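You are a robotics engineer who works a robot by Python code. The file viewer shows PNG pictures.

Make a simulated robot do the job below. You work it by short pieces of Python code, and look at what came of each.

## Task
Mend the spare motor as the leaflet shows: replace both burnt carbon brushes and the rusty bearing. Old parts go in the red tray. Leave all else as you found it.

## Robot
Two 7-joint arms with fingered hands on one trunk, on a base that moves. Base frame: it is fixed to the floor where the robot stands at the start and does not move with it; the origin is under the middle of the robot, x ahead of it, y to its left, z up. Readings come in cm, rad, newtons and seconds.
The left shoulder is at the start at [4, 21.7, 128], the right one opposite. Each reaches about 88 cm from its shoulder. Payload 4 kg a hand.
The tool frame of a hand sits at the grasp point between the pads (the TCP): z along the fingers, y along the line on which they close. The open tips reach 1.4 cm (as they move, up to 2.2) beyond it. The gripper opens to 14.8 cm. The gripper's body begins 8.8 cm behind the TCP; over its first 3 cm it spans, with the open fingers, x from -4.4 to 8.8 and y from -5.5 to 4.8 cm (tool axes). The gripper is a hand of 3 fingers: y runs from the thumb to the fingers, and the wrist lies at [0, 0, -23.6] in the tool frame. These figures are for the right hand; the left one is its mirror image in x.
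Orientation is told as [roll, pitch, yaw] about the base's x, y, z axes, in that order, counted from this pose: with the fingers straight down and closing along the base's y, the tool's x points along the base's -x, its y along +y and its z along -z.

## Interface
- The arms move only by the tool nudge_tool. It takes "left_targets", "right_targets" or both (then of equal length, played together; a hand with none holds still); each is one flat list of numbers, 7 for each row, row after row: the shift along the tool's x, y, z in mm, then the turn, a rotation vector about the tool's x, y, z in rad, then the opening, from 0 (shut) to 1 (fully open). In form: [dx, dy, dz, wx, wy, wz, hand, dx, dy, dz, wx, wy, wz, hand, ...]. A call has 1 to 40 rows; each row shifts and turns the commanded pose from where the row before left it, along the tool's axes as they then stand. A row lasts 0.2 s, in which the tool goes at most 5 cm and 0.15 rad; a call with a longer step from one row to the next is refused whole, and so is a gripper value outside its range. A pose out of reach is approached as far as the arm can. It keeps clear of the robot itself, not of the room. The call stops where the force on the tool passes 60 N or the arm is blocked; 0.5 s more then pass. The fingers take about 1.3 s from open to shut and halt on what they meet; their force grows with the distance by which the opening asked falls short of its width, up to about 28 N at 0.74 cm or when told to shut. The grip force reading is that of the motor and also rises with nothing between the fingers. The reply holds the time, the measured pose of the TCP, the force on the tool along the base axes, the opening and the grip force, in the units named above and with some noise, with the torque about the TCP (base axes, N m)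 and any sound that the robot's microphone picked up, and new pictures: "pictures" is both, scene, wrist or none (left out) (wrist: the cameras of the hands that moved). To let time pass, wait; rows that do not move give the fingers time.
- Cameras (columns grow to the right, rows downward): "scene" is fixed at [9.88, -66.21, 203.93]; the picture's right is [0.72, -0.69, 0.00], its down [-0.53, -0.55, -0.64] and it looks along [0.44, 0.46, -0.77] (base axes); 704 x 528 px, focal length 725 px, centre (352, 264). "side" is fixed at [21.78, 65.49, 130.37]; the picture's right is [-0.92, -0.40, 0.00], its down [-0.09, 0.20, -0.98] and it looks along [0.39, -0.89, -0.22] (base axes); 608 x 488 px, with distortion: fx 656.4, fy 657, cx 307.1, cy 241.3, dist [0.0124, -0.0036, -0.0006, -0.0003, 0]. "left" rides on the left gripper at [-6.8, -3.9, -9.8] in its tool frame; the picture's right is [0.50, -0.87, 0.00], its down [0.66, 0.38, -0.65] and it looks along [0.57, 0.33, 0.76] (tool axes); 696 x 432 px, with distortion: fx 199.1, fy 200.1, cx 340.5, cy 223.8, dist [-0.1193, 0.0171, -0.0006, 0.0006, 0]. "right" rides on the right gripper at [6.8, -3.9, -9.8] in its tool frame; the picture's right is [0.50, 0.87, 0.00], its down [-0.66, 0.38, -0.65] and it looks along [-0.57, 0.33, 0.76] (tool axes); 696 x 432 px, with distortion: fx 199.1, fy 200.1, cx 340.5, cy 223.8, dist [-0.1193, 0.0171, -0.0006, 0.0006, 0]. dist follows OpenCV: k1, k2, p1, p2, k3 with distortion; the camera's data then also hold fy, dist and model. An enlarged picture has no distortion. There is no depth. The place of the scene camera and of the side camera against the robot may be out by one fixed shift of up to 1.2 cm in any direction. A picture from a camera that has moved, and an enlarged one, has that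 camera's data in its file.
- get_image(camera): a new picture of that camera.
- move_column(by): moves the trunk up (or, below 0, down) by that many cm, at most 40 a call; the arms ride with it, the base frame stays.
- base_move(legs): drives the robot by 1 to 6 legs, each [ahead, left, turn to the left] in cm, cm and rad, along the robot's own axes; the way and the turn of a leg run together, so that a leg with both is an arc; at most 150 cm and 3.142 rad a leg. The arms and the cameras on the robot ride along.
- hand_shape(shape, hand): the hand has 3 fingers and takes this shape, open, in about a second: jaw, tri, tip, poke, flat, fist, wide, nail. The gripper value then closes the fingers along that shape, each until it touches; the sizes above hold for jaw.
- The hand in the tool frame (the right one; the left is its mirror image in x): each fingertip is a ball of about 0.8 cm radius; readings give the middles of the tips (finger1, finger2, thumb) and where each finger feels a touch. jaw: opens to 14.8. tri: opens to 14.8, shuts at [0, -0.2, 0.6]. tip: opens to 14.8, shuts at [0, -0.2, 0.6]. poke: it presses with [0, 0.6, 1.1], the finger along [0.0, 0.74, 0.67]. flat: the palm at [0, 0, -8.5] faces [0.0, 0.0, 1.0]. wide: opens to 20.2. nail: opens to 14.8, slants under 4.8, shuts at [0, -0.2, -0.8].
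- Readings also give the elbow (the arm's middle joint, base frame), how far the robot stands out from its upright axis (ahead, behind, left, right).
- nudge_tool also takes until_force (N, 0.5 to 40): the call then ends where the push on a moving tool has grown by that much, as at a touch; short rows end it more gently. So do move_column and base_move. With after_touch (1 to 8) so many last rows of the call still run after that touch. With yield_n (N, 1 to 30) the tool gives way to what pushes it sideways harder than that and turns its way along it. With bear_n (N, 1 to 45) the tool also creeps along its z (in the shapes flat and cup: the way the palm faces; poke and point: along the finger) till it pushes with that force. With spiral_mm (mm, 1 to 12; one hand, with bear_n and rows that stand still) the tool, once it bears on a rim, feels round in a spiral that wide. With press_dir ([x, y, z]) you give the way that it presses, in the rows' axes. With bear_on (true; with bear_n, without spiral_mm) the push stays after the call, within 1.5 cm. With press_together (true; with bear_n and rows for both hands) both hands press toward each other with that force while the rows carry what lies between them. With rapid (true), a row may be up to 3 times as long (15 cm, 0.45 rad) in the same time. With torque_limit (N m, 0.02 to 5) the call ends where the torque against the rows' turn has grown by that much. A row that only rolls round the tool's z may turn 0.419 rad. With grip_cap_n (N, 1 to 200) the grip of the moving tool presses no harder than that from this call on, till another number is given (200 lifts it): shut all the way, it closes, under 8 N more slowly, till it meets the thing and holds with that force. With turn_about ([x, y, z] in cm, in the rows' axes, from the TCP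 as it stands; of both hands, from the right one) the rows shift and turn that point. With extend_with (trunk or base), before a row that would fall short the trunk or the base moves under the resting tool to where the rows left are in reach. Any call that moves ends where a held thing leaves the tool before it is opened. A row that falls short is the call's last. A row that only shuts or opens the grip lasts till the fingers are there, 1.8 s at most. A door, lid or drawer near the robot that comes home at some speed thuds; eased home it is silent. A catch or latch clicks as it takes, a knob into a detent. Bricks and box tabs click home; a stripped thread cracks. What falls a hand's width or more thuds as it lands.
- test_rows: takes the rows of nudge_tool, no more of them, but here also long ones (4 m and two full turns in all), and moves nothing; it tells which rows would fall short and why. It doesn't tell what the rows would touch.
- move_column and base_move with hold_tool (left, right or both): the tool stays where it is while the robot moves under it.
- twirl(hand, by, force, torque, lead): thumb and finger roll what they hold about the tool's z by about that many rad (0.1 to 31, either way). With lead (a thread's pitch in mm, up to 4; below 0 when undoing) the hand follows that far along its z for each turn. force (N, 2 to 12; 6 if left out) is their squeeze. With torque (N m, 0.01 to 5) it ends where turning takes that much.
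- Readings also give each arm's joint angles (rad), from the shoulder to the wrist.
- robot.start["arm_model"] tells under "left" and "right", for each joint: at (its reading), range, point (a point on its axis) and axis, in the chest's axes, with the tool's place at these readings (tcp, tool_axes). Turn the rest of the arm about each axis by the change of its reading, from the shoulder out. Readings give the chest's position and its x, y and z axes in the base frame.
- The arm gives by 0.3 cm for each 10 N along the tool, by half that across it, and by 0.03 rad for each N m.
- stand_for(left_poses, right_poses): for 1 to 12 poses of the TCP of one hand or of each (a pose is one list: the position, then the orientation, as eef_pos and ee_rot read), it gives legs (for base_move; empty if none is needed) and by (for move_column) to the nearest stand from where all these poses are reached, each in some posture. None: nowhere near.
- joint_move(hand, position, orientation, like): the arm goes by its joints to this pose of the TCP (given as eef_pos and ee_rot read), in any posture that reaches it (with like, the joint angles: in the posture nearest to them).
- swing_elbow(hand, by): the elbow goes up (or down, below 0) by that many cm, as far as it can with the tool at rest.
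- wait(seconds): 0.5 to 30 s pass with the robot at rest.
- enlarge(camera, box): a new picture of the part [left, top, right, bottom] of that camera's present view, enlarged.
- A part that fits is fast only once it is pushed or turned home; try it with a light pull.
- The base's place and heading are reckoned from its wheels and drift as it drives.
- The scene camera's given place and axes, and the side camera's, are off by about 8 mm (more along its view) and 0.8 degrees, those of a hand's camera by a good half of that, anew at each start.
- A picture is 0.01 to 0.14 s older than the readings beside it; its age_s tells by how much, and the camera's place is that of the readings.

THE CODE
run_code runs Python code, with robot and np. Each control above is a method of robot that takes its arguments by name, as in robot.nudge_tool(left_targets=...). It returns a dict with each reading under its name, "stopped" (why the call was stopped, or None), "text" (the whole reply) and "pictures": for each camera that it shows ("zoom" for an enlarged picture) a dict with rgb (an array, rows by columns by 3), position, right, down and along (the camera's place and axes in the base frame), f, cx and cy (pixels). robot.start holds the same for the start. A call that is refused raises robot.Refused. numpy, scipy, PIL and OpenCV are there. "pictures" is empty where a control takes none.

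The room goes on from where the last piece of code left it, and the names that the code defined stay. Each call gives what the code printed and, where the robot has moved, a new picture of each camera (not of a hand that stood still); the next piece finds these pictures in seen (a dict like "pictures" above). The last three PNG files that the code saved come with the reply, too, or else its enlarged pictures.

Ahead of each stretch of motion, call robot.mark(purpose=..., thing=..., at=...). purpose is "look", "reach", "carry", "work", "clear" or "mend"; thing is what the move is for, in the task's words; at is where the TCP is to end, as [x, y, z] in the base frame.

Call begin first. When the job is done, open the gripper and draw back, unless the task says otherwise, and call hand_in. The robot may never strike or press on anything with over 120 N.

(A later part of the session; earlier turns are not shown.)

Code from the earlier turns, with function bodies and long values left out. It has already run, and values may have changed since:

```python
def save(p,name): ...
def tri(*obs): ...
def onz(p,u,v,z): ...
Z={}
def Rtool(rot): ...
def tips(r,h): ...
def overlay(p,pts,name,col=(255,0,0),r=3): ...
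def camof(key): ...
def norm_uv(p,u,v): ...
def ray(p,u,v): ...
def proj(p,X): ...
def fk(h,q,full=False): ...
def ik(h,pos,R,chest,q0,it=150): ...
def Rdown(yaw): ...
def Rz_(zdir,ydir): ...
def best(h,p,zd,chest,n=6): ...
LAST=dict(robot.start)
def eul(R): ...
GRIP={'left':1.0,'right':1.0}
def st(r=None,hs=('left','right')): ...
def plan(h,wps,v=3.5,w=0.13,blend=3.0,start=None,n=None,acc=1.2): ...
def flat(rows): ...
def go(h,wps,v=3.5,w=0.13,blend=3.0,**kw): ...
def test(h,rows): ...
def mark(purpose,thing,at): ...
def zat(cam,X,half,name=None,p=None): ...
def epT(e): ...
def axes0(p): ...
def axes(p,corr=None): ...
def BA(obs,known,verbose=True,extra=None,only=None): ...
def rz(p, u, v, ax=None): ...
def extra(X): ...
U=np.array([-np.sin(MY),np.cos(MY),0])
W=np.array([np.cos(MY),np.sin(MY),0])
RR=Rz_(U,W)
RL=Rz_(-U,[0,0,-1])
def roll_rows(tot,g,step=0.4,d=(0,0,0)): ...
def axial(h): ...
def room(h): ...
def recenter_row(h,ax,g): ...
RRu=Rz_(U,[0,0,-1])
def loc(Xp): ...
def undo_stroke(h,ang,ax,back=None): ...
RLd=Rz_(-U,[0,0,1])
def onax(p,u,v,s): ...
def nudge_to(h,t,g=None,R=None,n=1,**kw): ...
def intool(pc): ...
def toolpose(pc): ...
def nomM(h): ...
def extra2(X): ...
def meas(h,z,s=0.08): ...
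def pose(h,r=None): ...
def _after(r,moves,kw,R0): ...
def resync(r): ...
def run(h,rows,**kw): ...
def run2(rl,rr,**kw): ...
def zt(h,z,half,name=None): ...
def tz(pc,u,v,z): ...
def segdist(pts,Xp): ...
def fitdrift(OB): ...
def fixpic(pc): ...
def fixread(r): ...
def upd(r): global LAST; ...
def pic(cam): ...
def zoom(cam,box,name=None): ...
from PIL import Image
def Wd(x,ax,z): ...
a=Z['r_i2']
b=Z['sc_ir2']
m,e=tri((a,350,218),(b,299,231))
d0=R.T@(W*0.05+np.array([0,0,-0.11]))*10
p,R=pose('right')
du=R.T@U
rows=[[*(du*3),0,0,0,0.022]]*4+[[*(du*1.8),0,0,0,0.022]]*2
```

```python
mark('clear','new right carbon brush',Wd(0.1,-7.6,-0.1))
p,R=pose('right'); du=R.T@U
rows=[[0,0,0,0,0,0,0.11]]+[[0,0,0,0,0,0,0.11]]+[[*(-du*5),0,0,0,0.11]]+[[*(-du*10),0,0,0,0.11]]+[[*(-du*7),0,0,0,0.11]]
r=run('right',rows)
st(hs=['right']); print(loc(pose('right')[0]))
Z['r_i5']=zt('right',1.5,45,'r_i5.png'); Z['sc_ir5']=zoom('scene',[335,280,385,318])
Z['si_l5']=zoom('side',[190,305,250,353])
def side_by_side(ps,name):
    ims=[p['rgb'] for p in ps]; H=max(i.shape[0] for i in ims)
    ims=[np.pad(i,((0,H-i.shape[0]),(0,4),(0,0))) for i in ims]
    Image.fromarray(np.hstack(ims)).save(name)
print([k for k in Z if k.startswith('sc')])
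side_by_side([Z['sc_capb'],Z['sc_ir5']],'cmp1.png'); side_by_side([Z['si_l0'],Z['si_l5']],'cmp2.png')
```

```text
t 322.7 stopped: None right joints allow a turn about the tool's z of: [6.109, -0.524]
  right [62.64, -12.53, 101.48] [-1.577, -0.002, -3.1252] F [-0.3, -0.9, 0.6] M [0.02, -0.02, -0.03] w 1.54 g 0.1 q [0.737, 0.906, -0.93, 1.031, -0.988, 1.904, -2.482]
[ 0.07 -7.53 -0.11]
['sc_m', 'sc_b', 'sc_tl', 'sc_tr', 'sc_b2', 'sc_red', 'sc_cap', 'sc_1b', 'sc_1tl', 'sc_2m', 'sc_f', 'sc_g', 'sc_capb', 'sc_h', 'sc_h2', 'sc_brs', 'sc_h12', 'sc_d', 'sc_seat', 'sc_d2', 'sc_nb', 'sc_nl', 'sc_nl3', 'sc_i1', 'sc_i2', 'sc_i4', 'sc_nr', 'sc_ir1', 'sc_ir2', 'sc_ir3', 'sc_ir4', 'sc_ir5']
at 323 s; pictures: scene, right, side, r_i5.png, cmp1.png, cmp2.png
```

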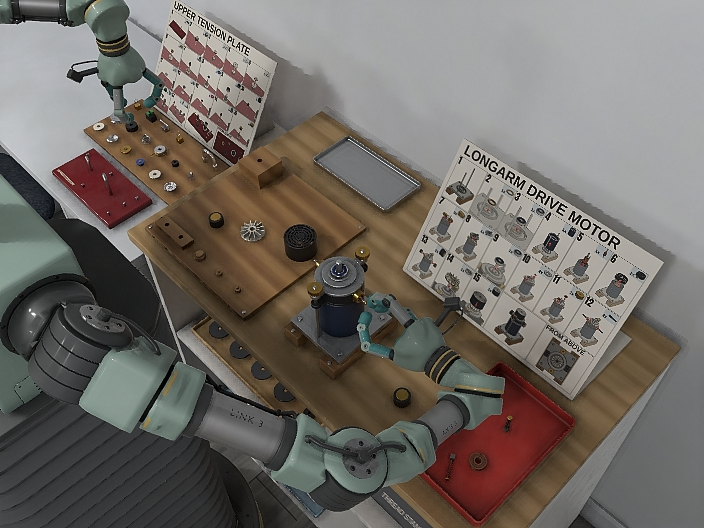

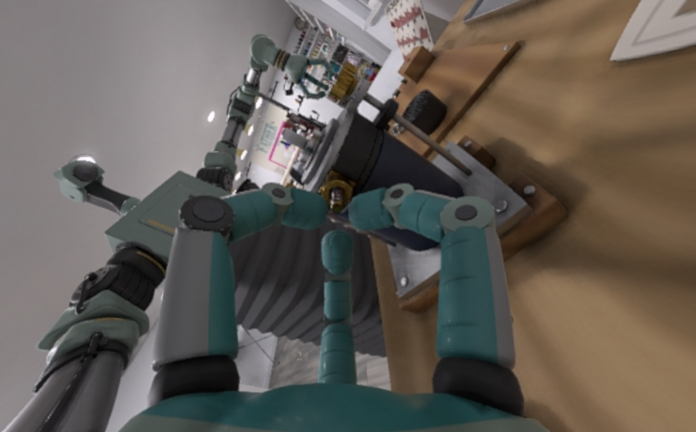

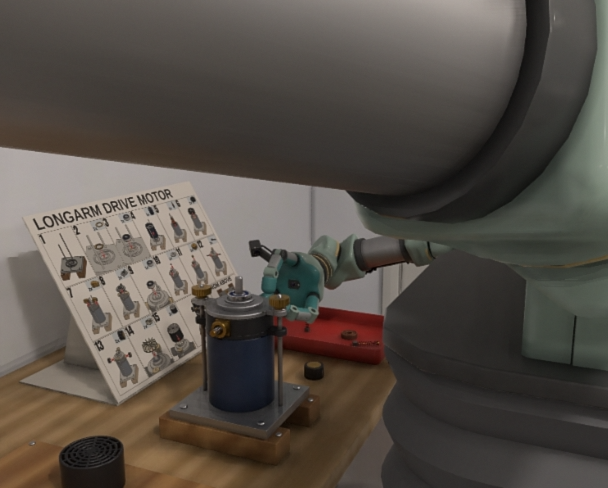

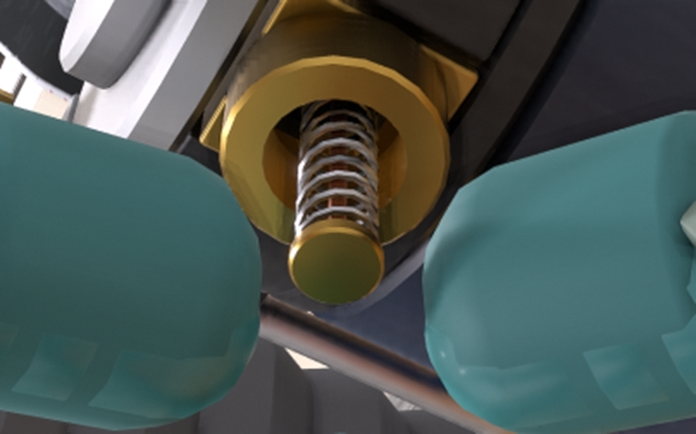

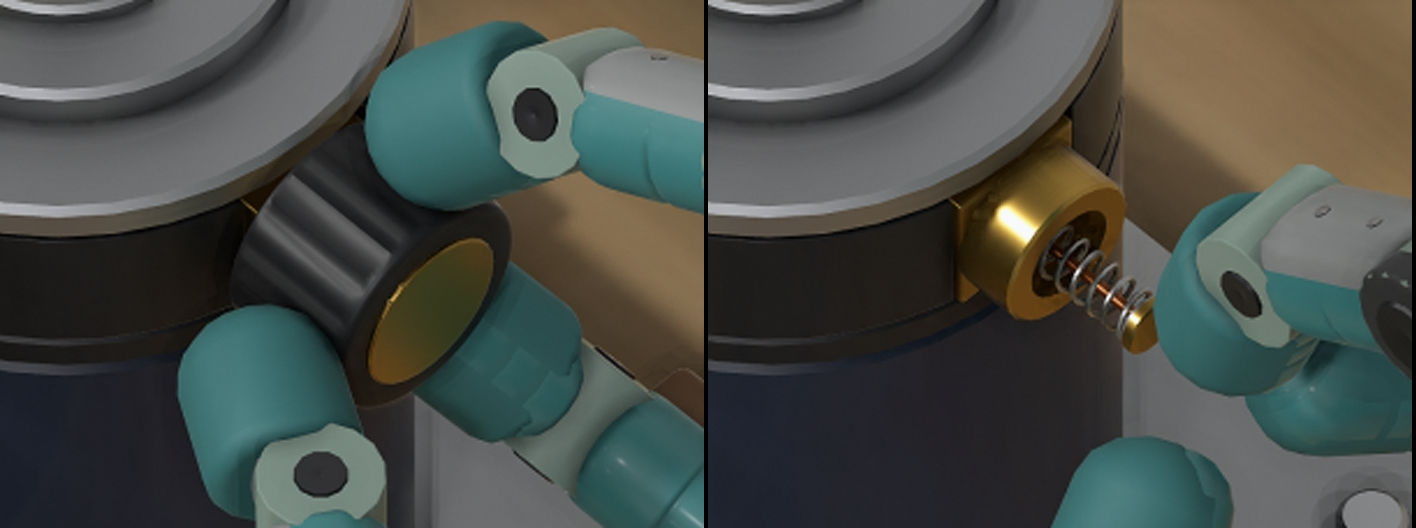

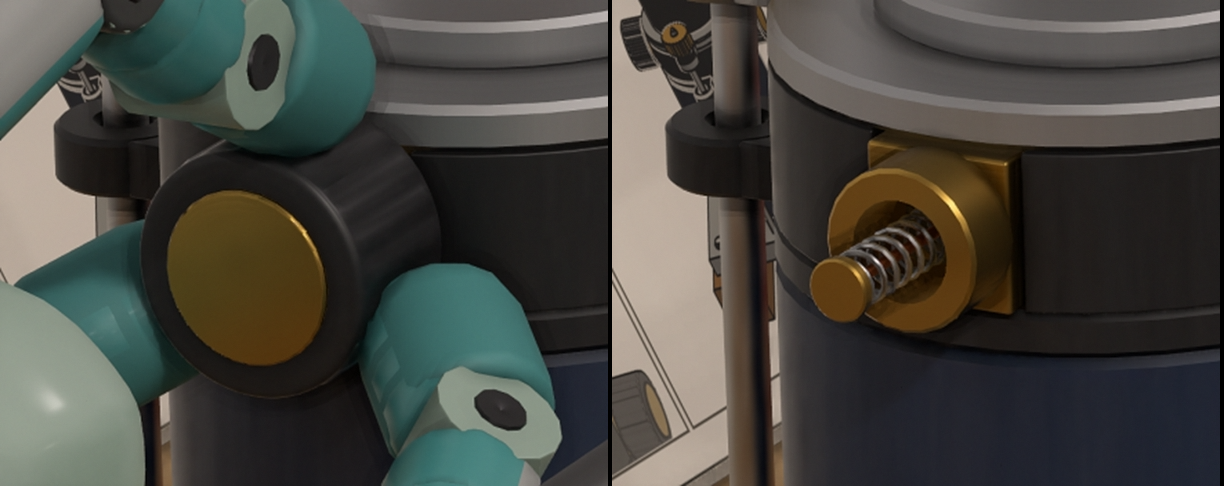

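```python
print([k for k in Z if not k.startswith('sc')])
def grid(keys,name,cols=3,w=464):
    import cv2
    ims=[]
    for k in keys:
        im=Z[k]['rgb']; h=int(im.shape[0]*w/im.shape[1]); im=cv2.resize(im,(w,h),interpolation=cv2.INTER_AREA).copy()
        im=np.pad(im,((0,380-h),(0,2),(0,0))); cv2.putText(im,k,(5,20),0,0.7,(255,255,0),2); ims.append(im)
    while len(ims)%cols: ims.append(np.zeros_like(ims[0]))
    Image.fromarray(np.vstack([np.hstack(ims[i:i+cols]) for i in range(0,len(ims),cols)])).save(name)
grid(['sc_h','sc_h2','sc_brs','sc_h12','sc_i4','sc_ir5'],'g1.png')
```

```text
['si_m', 'r_m', 'si_b', 'l_b', 'r_b', 'si_tl', 'si_tr', 'l_m', 'si_b2', 'l_b2', 'si_cap', 'l_1m', 'r_1m', 'l_1b', 'si_1tl', 'l_2m', 'r_2m', 'l_3m', 'si_f', 'r_f', 'l_f', 'l_fg', 'r_g', 'l_g', 'l_c1', 'r_c1', 'r_h', 'r_h2', 'si_l0', 'si_l1', 'si_l2', 'si_l3', 'si_l4', 'l_brs', 'si_h', 'l_brs2', 'l_brg', 'r_h3', 'l_h3', 'r_h4', 'r_h5', 'r_h6', 'r_h7', 'r_h8', 'r_h9', 'r_h10', 'r_h11', 'r_h12', 'l_h4', 'l_h5', 'l_h6', 'l_h7', 'l_h8', 'r_b1', 'r_d', 'l_d', 'r_seat', 'l_nb', 'l_nb2', 'l_nb3', 'l_nb4', 'si_nb', 'l_4b', 'r_4m', 'r_fb', 'l_nl', 'l_nl2', 'l_nl3', 'l_i1', 'si_i1', 'l_i2', 'l_i3', 'l_i4', 'r_nr', 'r_nr2', 'r_nr3', 'r_i1', 'r_i2', 'r_i3', 'r_i4', 'r_i5', 'si_l5']
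at 323 s; pictures: g1.png
```

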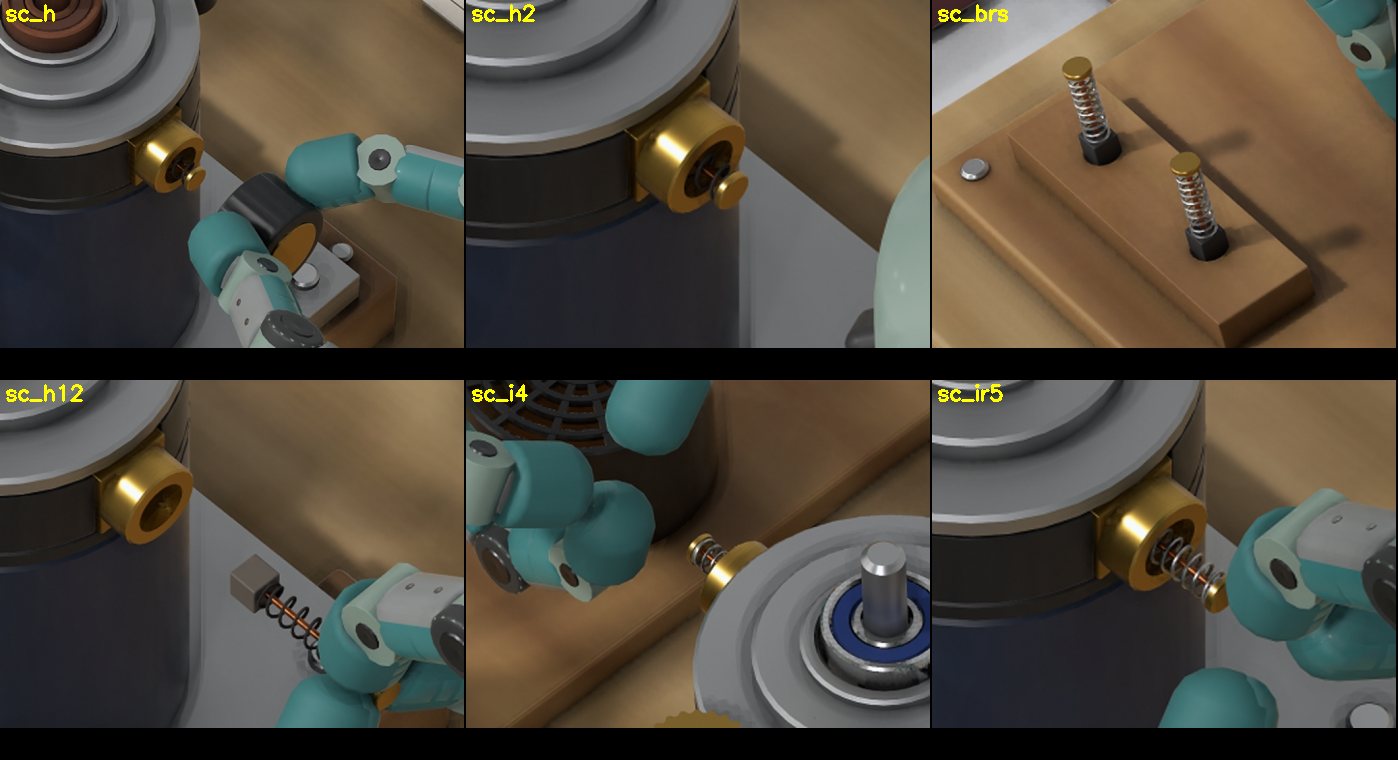

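```python
a=Z['r_i5']; b=Z['sc_ir5']
print('disc',loc(tri((a,336,267),(b,1141-708,331))[0]))
mark('work','new right carbon brush',Wd(0.1,-5.9,-0.1))
p,R=pose('right'); du=R.T@U
r=run('right',[[0,0,0,0,0,0,0.02],[*(du*2),0,0,0,0.02]]+[[*(du*2.5),0,0,0,0.02]]*4+[[*(du*1.5),0,0,0,0.02]]*5,until_force=2.5)
st(hs=['right']); print(loc(pose('right')[0]))
Z['r_i6']=zt('right',1.0,45,'r_i6.png'); Z['sc_ir6']=zoom('scene',[335,280,385,318],'sc_ir6.png')
```

```text
disc [-0.11 -6.63 -0.14]
t 326.0 stopped: None right joints allow a turn about the tool's z of: [6.109, -0.524]
  right [62.65, -10.84, 101.45] [-1.576, -0.002, -3.1272] F [-1.0, -1.3, -1.0] M [0.03, 0.03, 0.04] w 0.33 g 0.1 q [0.712, 0.902, -0.911, 1.103, -0.958, 1.815, -2.419]
     right_touch [None, None, [0.14, -0.39, -0.05]]
[ 0.07 -5.59 -0.13]
at 326 s; pictures: scene, right, side, r_i6.png, sc_ir6.png
```

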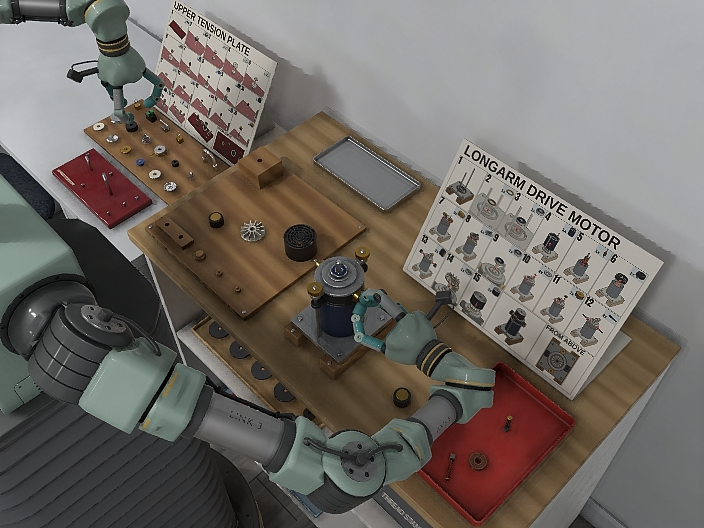

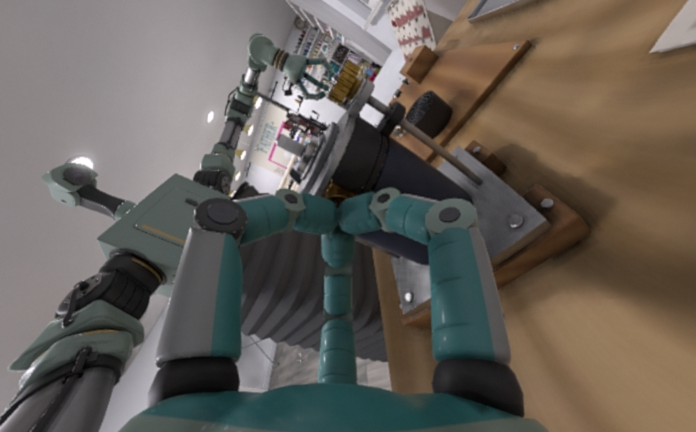

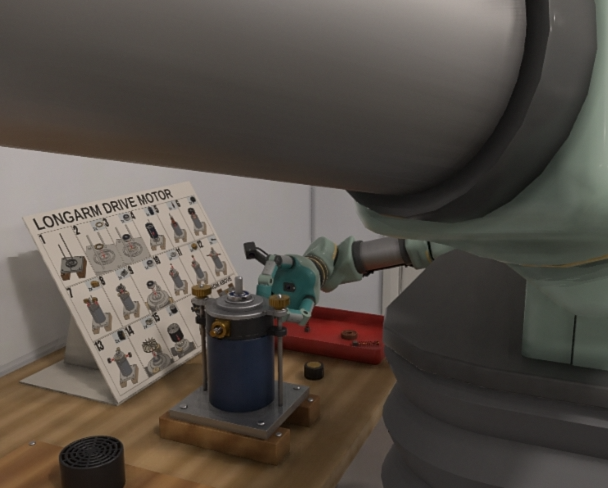

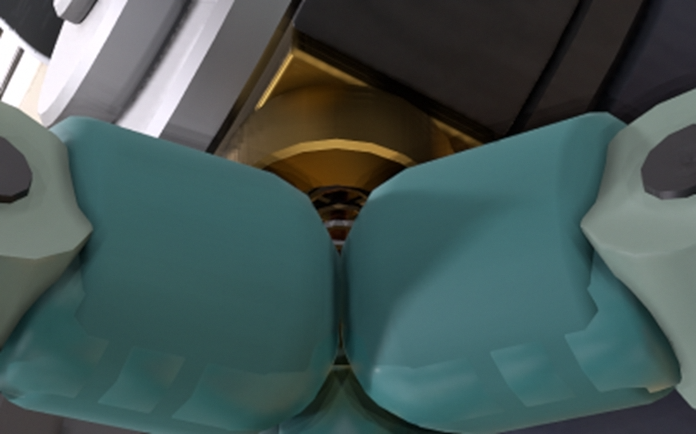

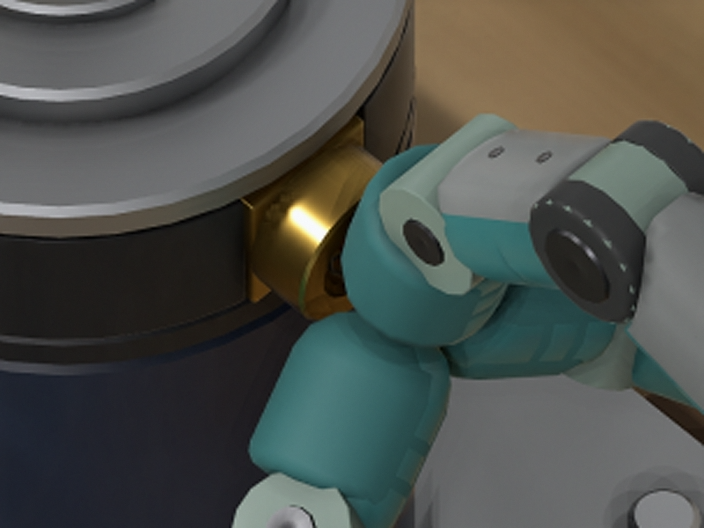

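```python
b=Z['sc_h2']
def on_axisline(p,u,v,x0=0.0,z0=0.0):
    o,d=ray(p,u,v); P0=Wd(x0,0,z0)
    A=np.array([U,-d]).T; s,t=np.linalg.lstsq(A,o-P0,rcond=None)[0]; return round(s,2), round(float(np.linalg.norm(P0+U*s-o-d*t)),2)
k=704/464
print('old disc',on_axisline(b,(733-466)*k,187*k),'mouth',on_axisline(b,(706-466)*k,165*k))
b=Z['sc_ir5']; print('new disc',on_axisline(b,1141-708,331),'mouth',on_axisline(b,1064-708,248))
grid(['sc_h2','si_h','si_l5','r_h3','l_h3','l_i4'],'g1.png')
print(robot.wait(seconds=0.5)['text']) if False else None
```

```text
old disc (np.float64(-6.0), 0.03) mouth (np.float64(-5.27), 0.04)
new disc (np.float64(-6.7), 0.21) mouth (np.float64(-5.17), 0.0)
at 326 s; pictures: g1.png
```

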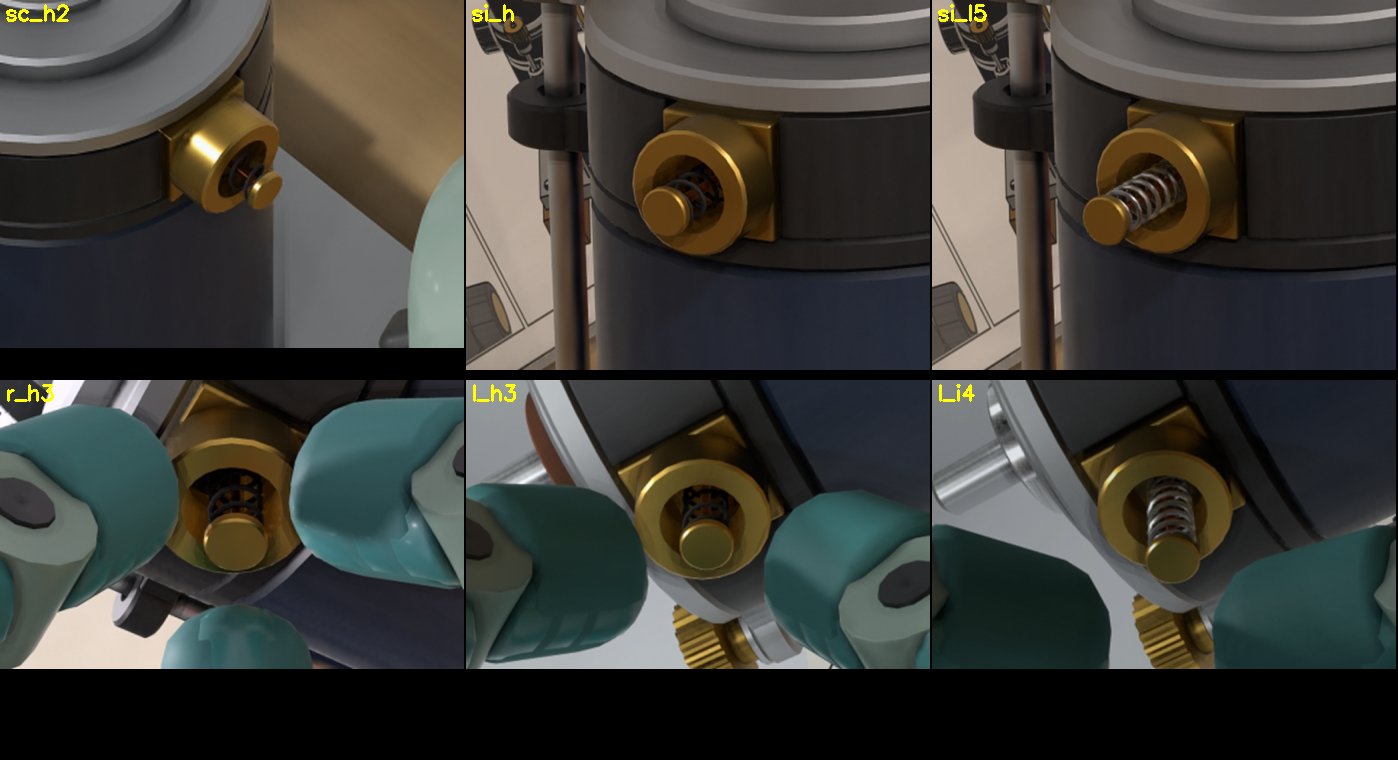

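```python
Z['sc_cr']=zat('scene',[60.0,-23.6,87.5],20,'a.png'); Z['si_cr']=zat('side',[60.0,-23.6,87.5],20,'b.png'); Z['sc_cl']=zat('scene',[61.9,33.5,88.7],20,'c.png')
print(RLd.round(2),RRu.round(2),RL.round(2),RR.round(2)); st()
```

```text
[[ 1.    0.    0.01]
 [ 0.01  0.   -1.  ]
 [-0.    1.   -0.  ]] [[ 1.    0.   -0.01]
 [ 0.01  0.    1.  ]
 [ 0.   -1.    0.  ]] [[-1.    0.    0.01]
 [-0.01  0.   -1.  ]
 [-0.   -1.   -0.  ]] [[ 0.    1.   -0.01]
 [-0.    0.01  1.  ]
 [ 1.    0.    0.  ]]
t 326.0 stopped: None right joints allow a turn about the tool's z of: [6.109, -0.524]
  left [60.78, 55.86, 105.98] [0.006, -0.003, -2.9362] F [0.1, 0.1, -0.5] M [-0.02, 0.04, 0.02] w 4.22 g 0.0 q [2.051, 1.112, -2.169, 1.759, -1.885, 1.639, 1.852]
  right [62.65, -10.84, 101.45] [-1.576, -0.002, -3.1272] F [-1.0, -1.3, -1.0] M [0.03, 0.03, 0.04] w 0.33 g 0.1 q [0.712, 0.902, -0.911, 1.103, -0.958, 1.815, -2.419]
     right_touch [None, None, [0.14, -0.39, -0.05]]
at 329 s; pictures: a.png, b.png, c.png
```

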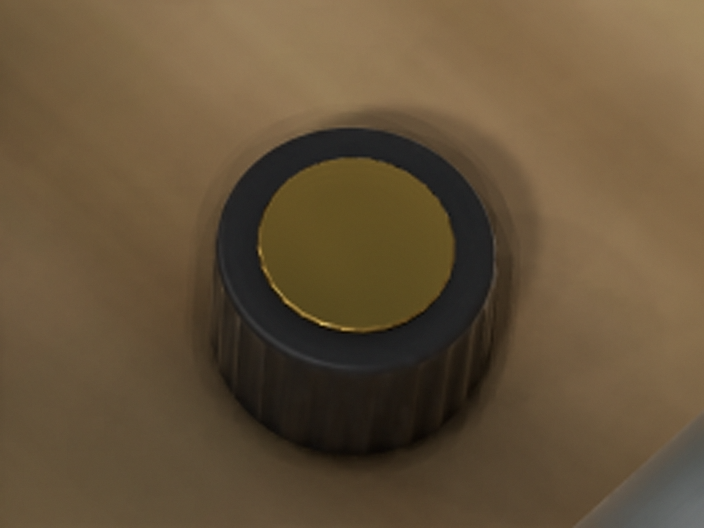

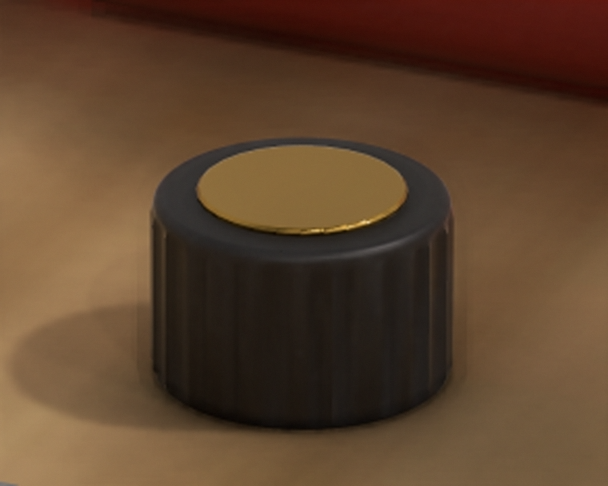

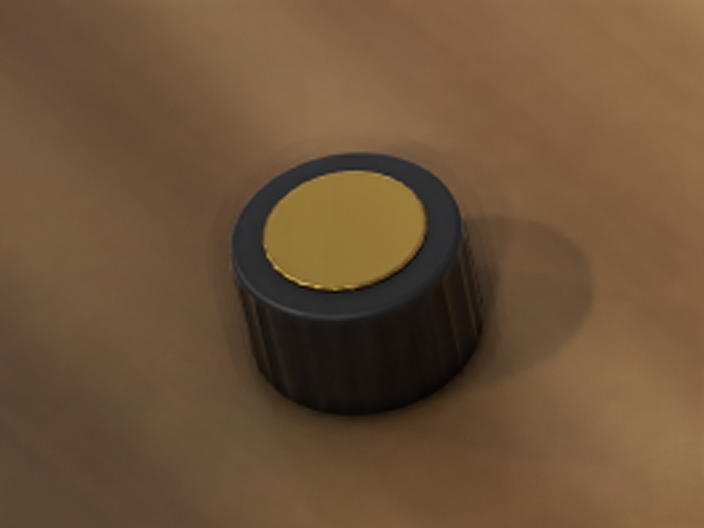

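```python
CR,e=tri((Z['sc_cr'],357,243),(Z['si_cr'],302,187)); print(CR,e, onz(Z['sc_cr'],357,243,87.9))
CL=onz(Z['sc_cl'],345,229,87.2+CR[2]-86.05); print(CL)
pr,Rr_=pose('right')
wr=[(pr-U*4.0,None,0.1),([CR[0],CR[1],100],Rdown(np.pi),0.3)]
rr=plan('right',wr,v=3.5,w=0.14)
t=robot.test_rows(right_targets=flat(rr)); print(len(rr),t['text'][:600])
wl=[([CL[0],CL[1]+1,97],Rdown(np.pi+0.5),0.35),([CL[0],CL[1],92],Rdown(np.pi+0.5),0.3)]
rl=plan('left',wl,v=3.5,w=0.14)
t=robot.test_rows(left_targets=flat(rl)); print(len(rl),t['text'][:600])
```

```text
[ 59.96 -23.57  88.09] [0.01, 0.01] [ 60.04 -23.5   87.9 ]
[61.96 33.64 89.24]
14 every row is in reach
right fingertips at the last pose, as now bent (base frame): [[60.7, -24.4, 100.8], [59.1, -24.4, 100.8], [59.9, -23.1, 100.8]]
10 every row is in reach
left fingertips at the last pose, as now bent (base frame): [[60.4, 31.0, 92.6], [65.0, 33.4, 92.7], [60.5, 36.2, 92.7]]
at 330 s; pictures: scene, side
```

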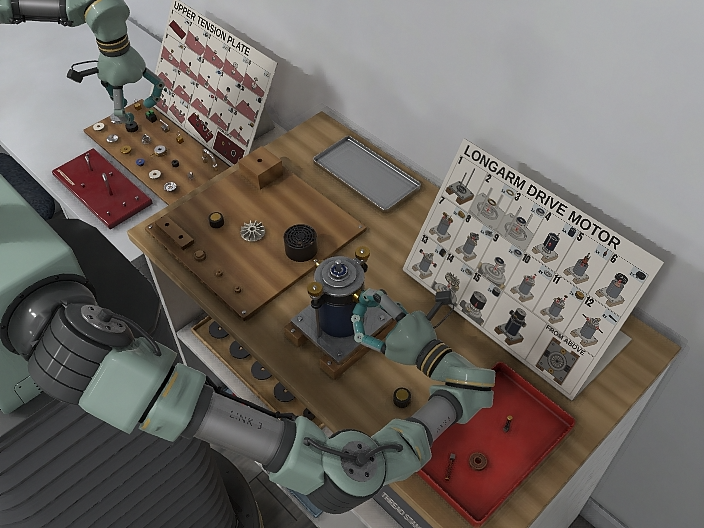

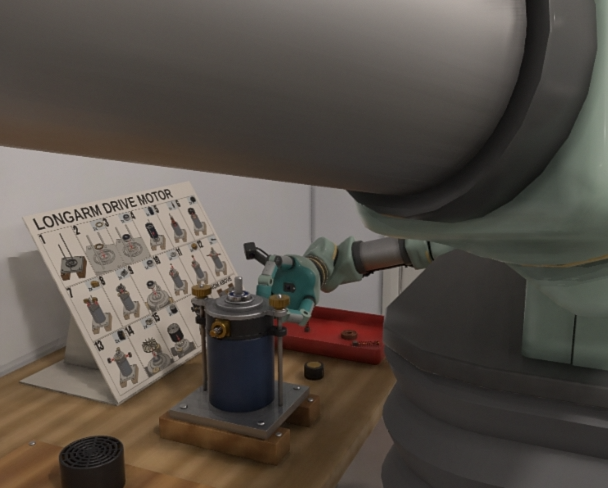

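```python
mark('reach','brush caps',[CR[0],CR[1],96])
pr,_=pose('right')
rr=plan('right',[(pr-U*4.0,None,0.1),([CR[0],CR[1],96],Rdown(np.pi),0.4)],v=3.5,w=0.14)
rl=plan('left',[([CL[0],CL[1],97],Rdown(np.pi+0.5),0.4)],v=3.5,w=0.14,n=len(rr))
r=run2(rl,rr)
for h in ('right','left'):
    upd(robot.hand_shape(shape='tip',hand=h)); GRIP[h]=1.0
st()
for h in ('left','right'):
    print(h,[ (k,LAST[k]) for k in LAST if k.startswith(h) and 'tip' in k])
Z['sc_ir7']=zoom('scene',[335,280,385,318],'a.png')
Z['r_cp']=zt('right',8,60,'b.png'); Z['l_cp']=zt('left',8,60,'c.png')
```

```text
t 335.7 stopped: None
  left [61.93, 33.77, 96.85] [-0.009, 0.002, -2.6392] F [0.8, -0.7, -0.1] M [-0.02, 0.03, 0.06] w 13.89 g 0.1 q [1.682, 0.661, -1.977, 1.868, -2.009, 1.456, 2.845]
  right [59.91, -23.58, 95.87] [-0.001, -0.001, -3.1382] F [-0.4, -0.4, -0.2] M [-0.02, 0.01, -0.02] w 14.78 g 0.0 q [1.215, 1.129, -1.356, 1.813, -2.311, 1.81, -1.466]
left [('left_fingertips', [[-7.02, 4.05, 0.62], [6.97, 4.02, 0.59], [0.01, -8.08, 0.6]])]
right [('right_fingertips', [[7.0, 4.12, 0.59], [-7.09, 4.2, 0.62], [0.02, -8.25, 0.64]])]
at 336 s; pictures: scene, right, left, side, a.png, b.png, c.png
```

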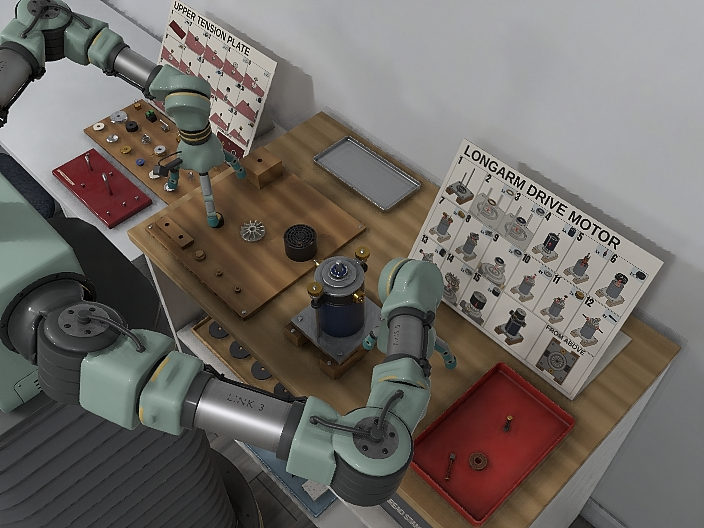

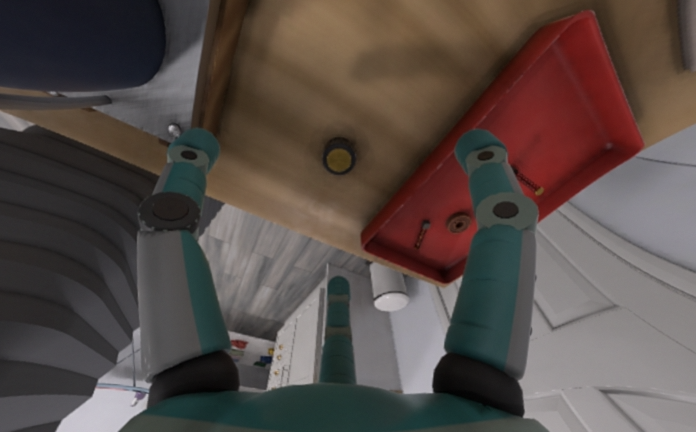

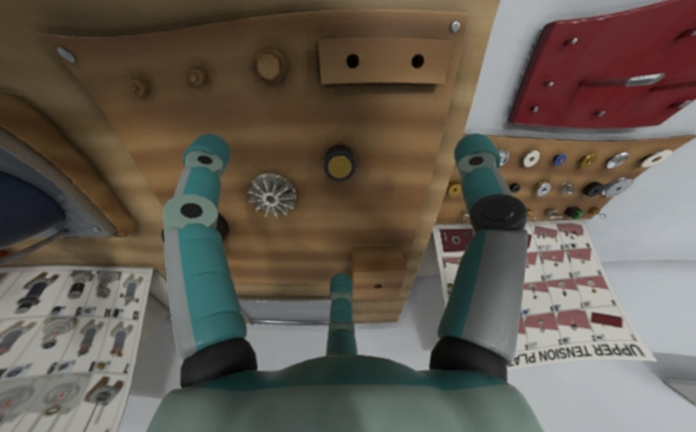

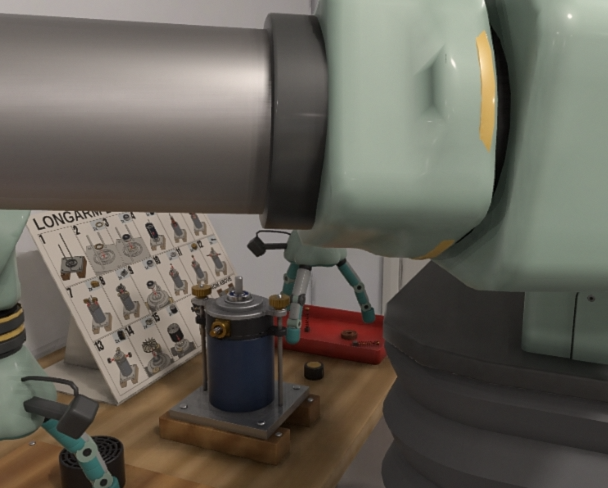

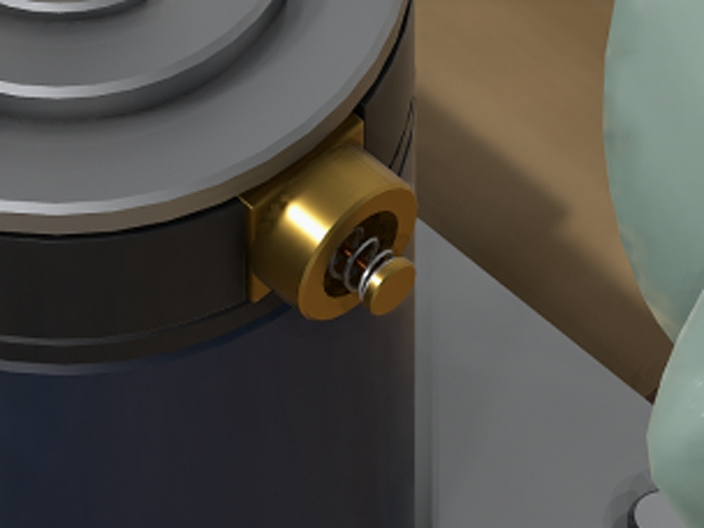

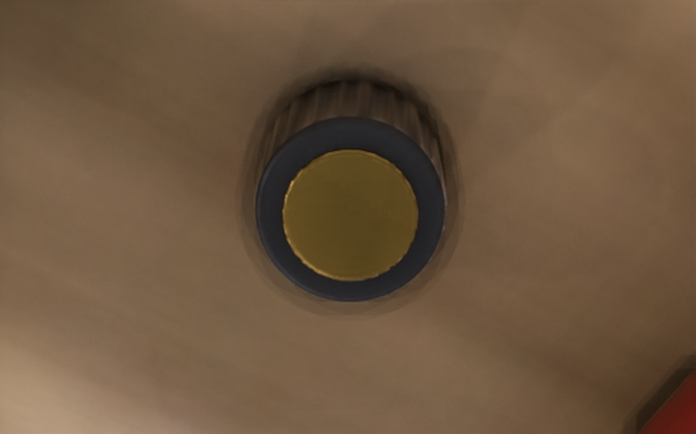

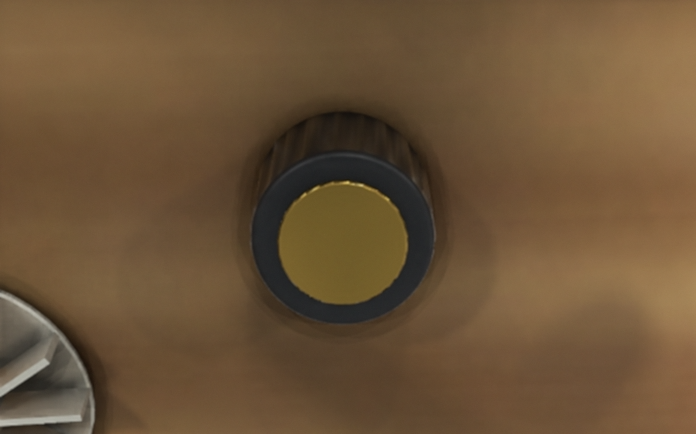

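```python
b=Z['sc_ir7']; print('disc',on_axisline(b,392,287),'mouth',on_axisline(b,357,248))
cr,e=tri((Z['r_cp'],350,215),(Z['sc_cr'],357,243),(Z['si_cr'],302,187)); print(cr,e,onz(Z['r_cp'],350,215,88.05))
cl,e=tri((Z['l_cp'],343,243),(Z['sc_cl'],345,229)); print(cl,e,onz(Z['l_cp'],343,243,89.2))
print(pose('left')[0],pose('right')[0]); print(robot.start['arm_model']['left'][6] if isinstance(robot.start['arm_model']['left'],list) else robot.start['arm_model']['left'])
```

```text
disc (np.float64(-5.89), 0.1) mouth (np.float64(-5.18), 0.0)
[ 60.02 -23.5   88.02] [0.14, 0.05, 0.11] [ 60.13 -23.39  88.05]
[62.06 33.71 89.19] [0.07, 0.07] [62.14 33.71 89.2 ]
[61.96 33.79 96.87] [ 59.93 -23.52  95.88]
{'at': [2.0101, 0.68609, -1.64393, 1.6825, -1.95826, 2.15234, -1.30428], 'range': [[-1.15192, 2.96706], [-0.40143, 2.56563], [-2.56563, 2.56563], [0.03491, 2.51327], [-2.86234, 2.86234], [-2.86234, 2.86234], [-3.00197, 3.00197]], 'point': [[3.44, 14.64, 0.1], [3.44, 21.65, 0.1], [11.1, 28.59, 3.74], [30.77, 42.47, 12.85], [37.69, 36.66, 15.39], [47.52, 20.84, 18.54], [47.56, 20.83, 13.04]], 'axis': [[0.0, -1.0, 0.0], [-0.4293, 0.0, 0.9032], [-0.6988, -0.6335, -0.3322], [0.3863, 0.0566, -0.9206], [-0.5203, 0.8375, -0.1668], [0.224, 0.8361, 0.5008], [-0.0076, 0.0013, 1.0]], 'slides': [False, False, False, False, False, False, False], 'tcp': [47.69, 20.8, -5.02], 'tool_axes': [[-1.0, -0.0004, -0.0076], [-0.0004, 1.0, -0.0013], [0.0076, -0.0013, -1.0]]}
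at 336 s; pictures: none, as the robot has not moved
```

```python
cr=np.array([60.05,-23.47,87.8]); cl=np.array([62.08,33.71,88.95])
mark('reach','brush caps',cr)
rr=plan('right',[(cr+[0,0,3.0],Rdown(np.pi),0.3),(cr+[0,0,0.5],None,0.28)],v=2.0,w=0.12,blend=1)
rl=plan('left',[(cl+[0,0,3.0],Rdown(np.pi+0.25),0.3),(cl+[0,0,0.5],None,0.28)],v=2.0,w=0.12,blend=1,n=len(rr))
r=run2(rl,rr)
st()
for h in ('left','right'): print(h,LAST[h+'_fingertips'],pose(h)[0])
Z['r_cp2']=zt('right',0.3,60,'b.png'); Z['l_cp2']=zt('left',0.3,60,'c.png'); Z['si_cp2']=zat('side',[60.0,-23.6,87.5],30,'a.png')
```

```text
t 338.8 stopped: None left joints allow a turn about the tool's z of: [5.76, -0.873] right joints allow a turn about the tool's z of: [4.712, -1.745]
  left [62.17, 33.76, 89.42] [0.004, 0.006, -2.8932] F [-0.4, 1.1, 0.3] M [0.04, 0.0, 0.02] w 4.33 g 0.0 q [1.562, 0.623, -2.047, 1.791, -2.061, 1.292, 2.662]
  right [60.08, -23.52, 88.42] [-0.006, -0.003, 3.1358] F [0.5, -0.3, 0.1] M [-0.01, -0.03, -0.02] w 4.11 g 0.1 q [1.065, 1.077, -1.363, 1.721, -2.332, 1.632, -1.407]
left [[-2.43, 1.47, 0.55], [2.48, 1.5, 0.58], [0.03, -2.96, 0.63]] [62.12 33.73 89.44]
right [[2.51, 1.34, 0.64], [-2.44, 1.39, 0.62], [-0.04, -2.86, 0.64]] [ 60.06 -23.49  88.35]
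at 339 s; pictures: scene, right, left, side, b.png, c.png, a.png
```

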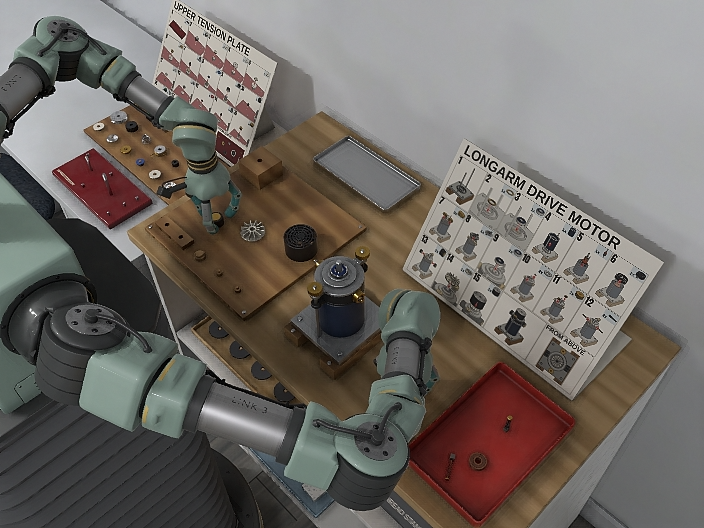

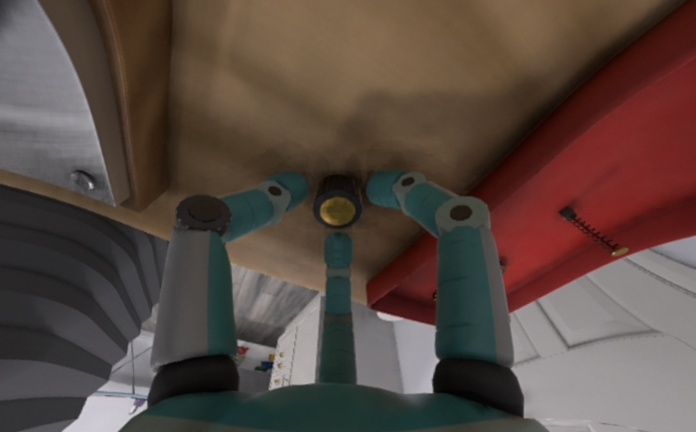

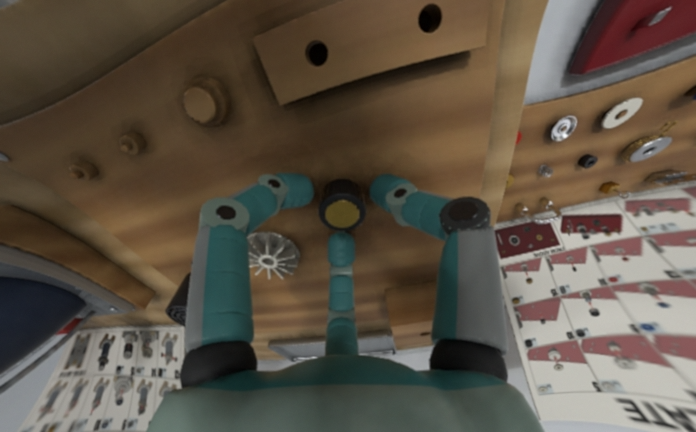

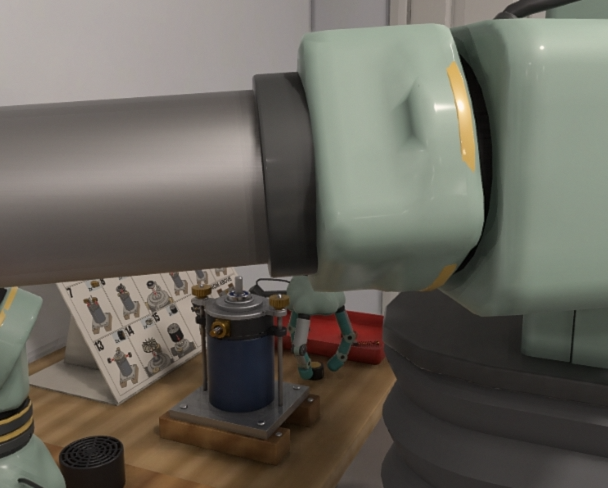

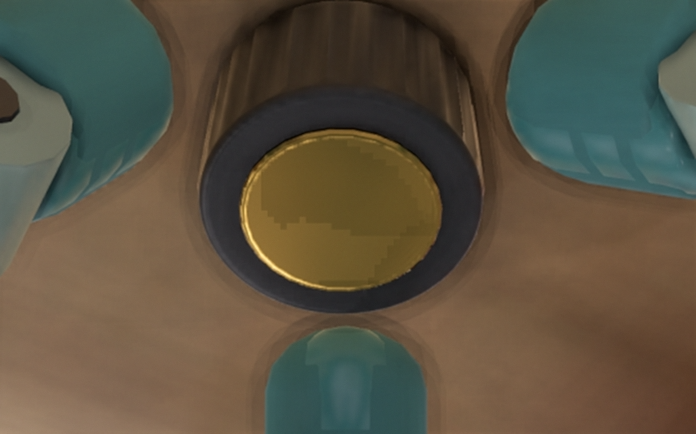

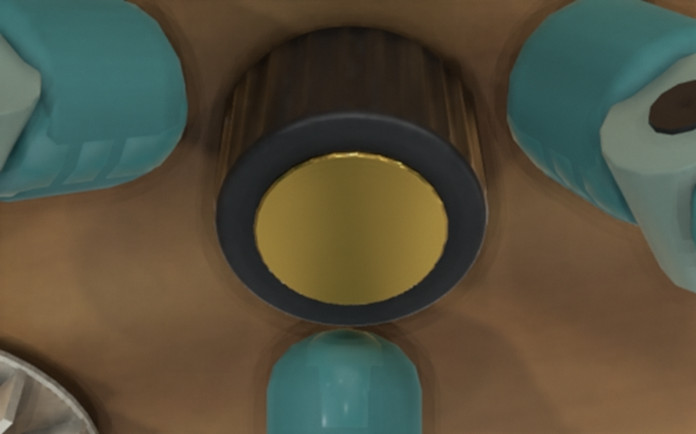

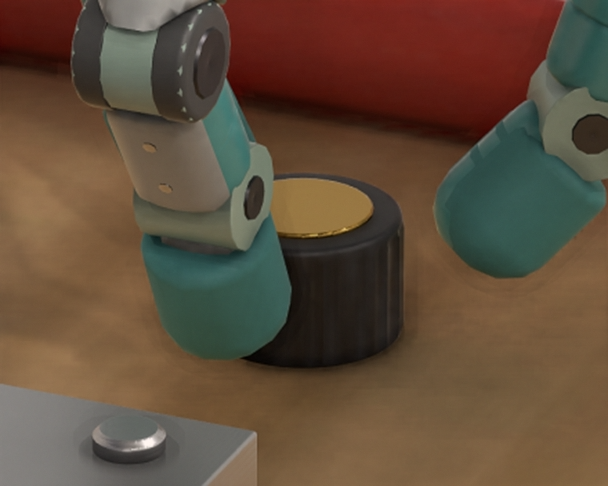

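```python
def circ_tool(pc,u0,u1,v,D):
    # centre from the left and right edge of a disc of diameter D facing the tool's z
    best=None
    for z in np.arange(-2,10,0.02):
        a=tz(pc,u0,v,z); b=tz(pc,u1,v,z); d=np.linalg.norm(a-b)
        if best is None or abs(d-D)<best[0]: best=(abs(d-D),(a+b)/2)
    return best[1]
print(tz(Z['r_cp2'],341,209,0.3),np.linalg.norm(tz(Z['r_cp2'],240,209,0.3)-tz(Z['r_cp2'],442,209,0.3)))
print(tz(Z['l_cp2'],351,228,0.25),np.linalg.norm(tz(Z['l_cp2'],255,228,0.25)-tz(Z['l_cp2'],448,228,0.25)))
mark('reach','brush caps',cr)
r=run2([[0,0,3,0,0,0,0.26],[0,0,2,0,0,0,0.24]],[[0,0,3,0,0,0,0.26],[0,0,2.5,0,0,0,0.24]],until_force=3)
if not r['stopped']:
    r=run2([[0,0,0,0,0,0,0.0]],[[0,0,0,0,0,0,0.0]],grip_cap_n=15)
st()
for h in ('left','right'): print(h,LAST[h+'_fingertips'],pose(h)[0])
Z['r_cp3']=zt('right',0.3,60,'b.png'); Z['l_cp3']=zt('left',0.3,60,'c.png')
```

```text
[ 0.08 -0.12  0.3 ] 2.1817882573705454
[ 0.09 -0.    0.25] 2.2264321233758735
t 341.1 stopped: None left joints allow a turn about the tool's z of: [5.76, -0.873] right joints allow a turn about the tool's z of: [4.712, -1.745]
  left [62.16, 33.61, 88.9] [0.004, 0.006, -2.8932] F [0.6, 0.1, -0.6] M [0.03, 0.0, 0.0] w 3.4 g 14.8 q [1.552, 0.621, -2.049, 1.785, -2.068, 1.286, 2.663]
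     left_mean force [0.07, 0.01, 0.63]
     left_touch [[-1.25, 0.74, 0.33], [1.18, 0.81, 0.45], [0.03, -1.68, 0.38]]
  right [60.16, -23.54, 87.96] [-0.006, -0.003, 3.1358] F [0.8, 0.7, 0.2] M [0.02, -0.03, 0.0] w 2.69 g 14.5 q [1.056, 1.07, -1.365, 1.709, -2.332, 1.62, -1.407]
     right_mean force [-0.23, 0.16, -0.1]
     right_touch [[1.31, 0.83, 0.43], [-1.3, 0.85, 0.51], [-0.05, -1.49, 0.47]]
left [[-1.7, 0.95, 0.26], [1.71, 0.99, 0.39], [0.0, -2.16, 0.41]] [62.14 33.67 88.9 ]
right [[1.8, 1.01, 0.57], [-1.88, 1.1, 0.53], [0.06, -1.92, 0.54]] [ 60.12 -23.5   87.9 ]
at 341 s; pictures: scene, right, left, side, b.png, c.png
```

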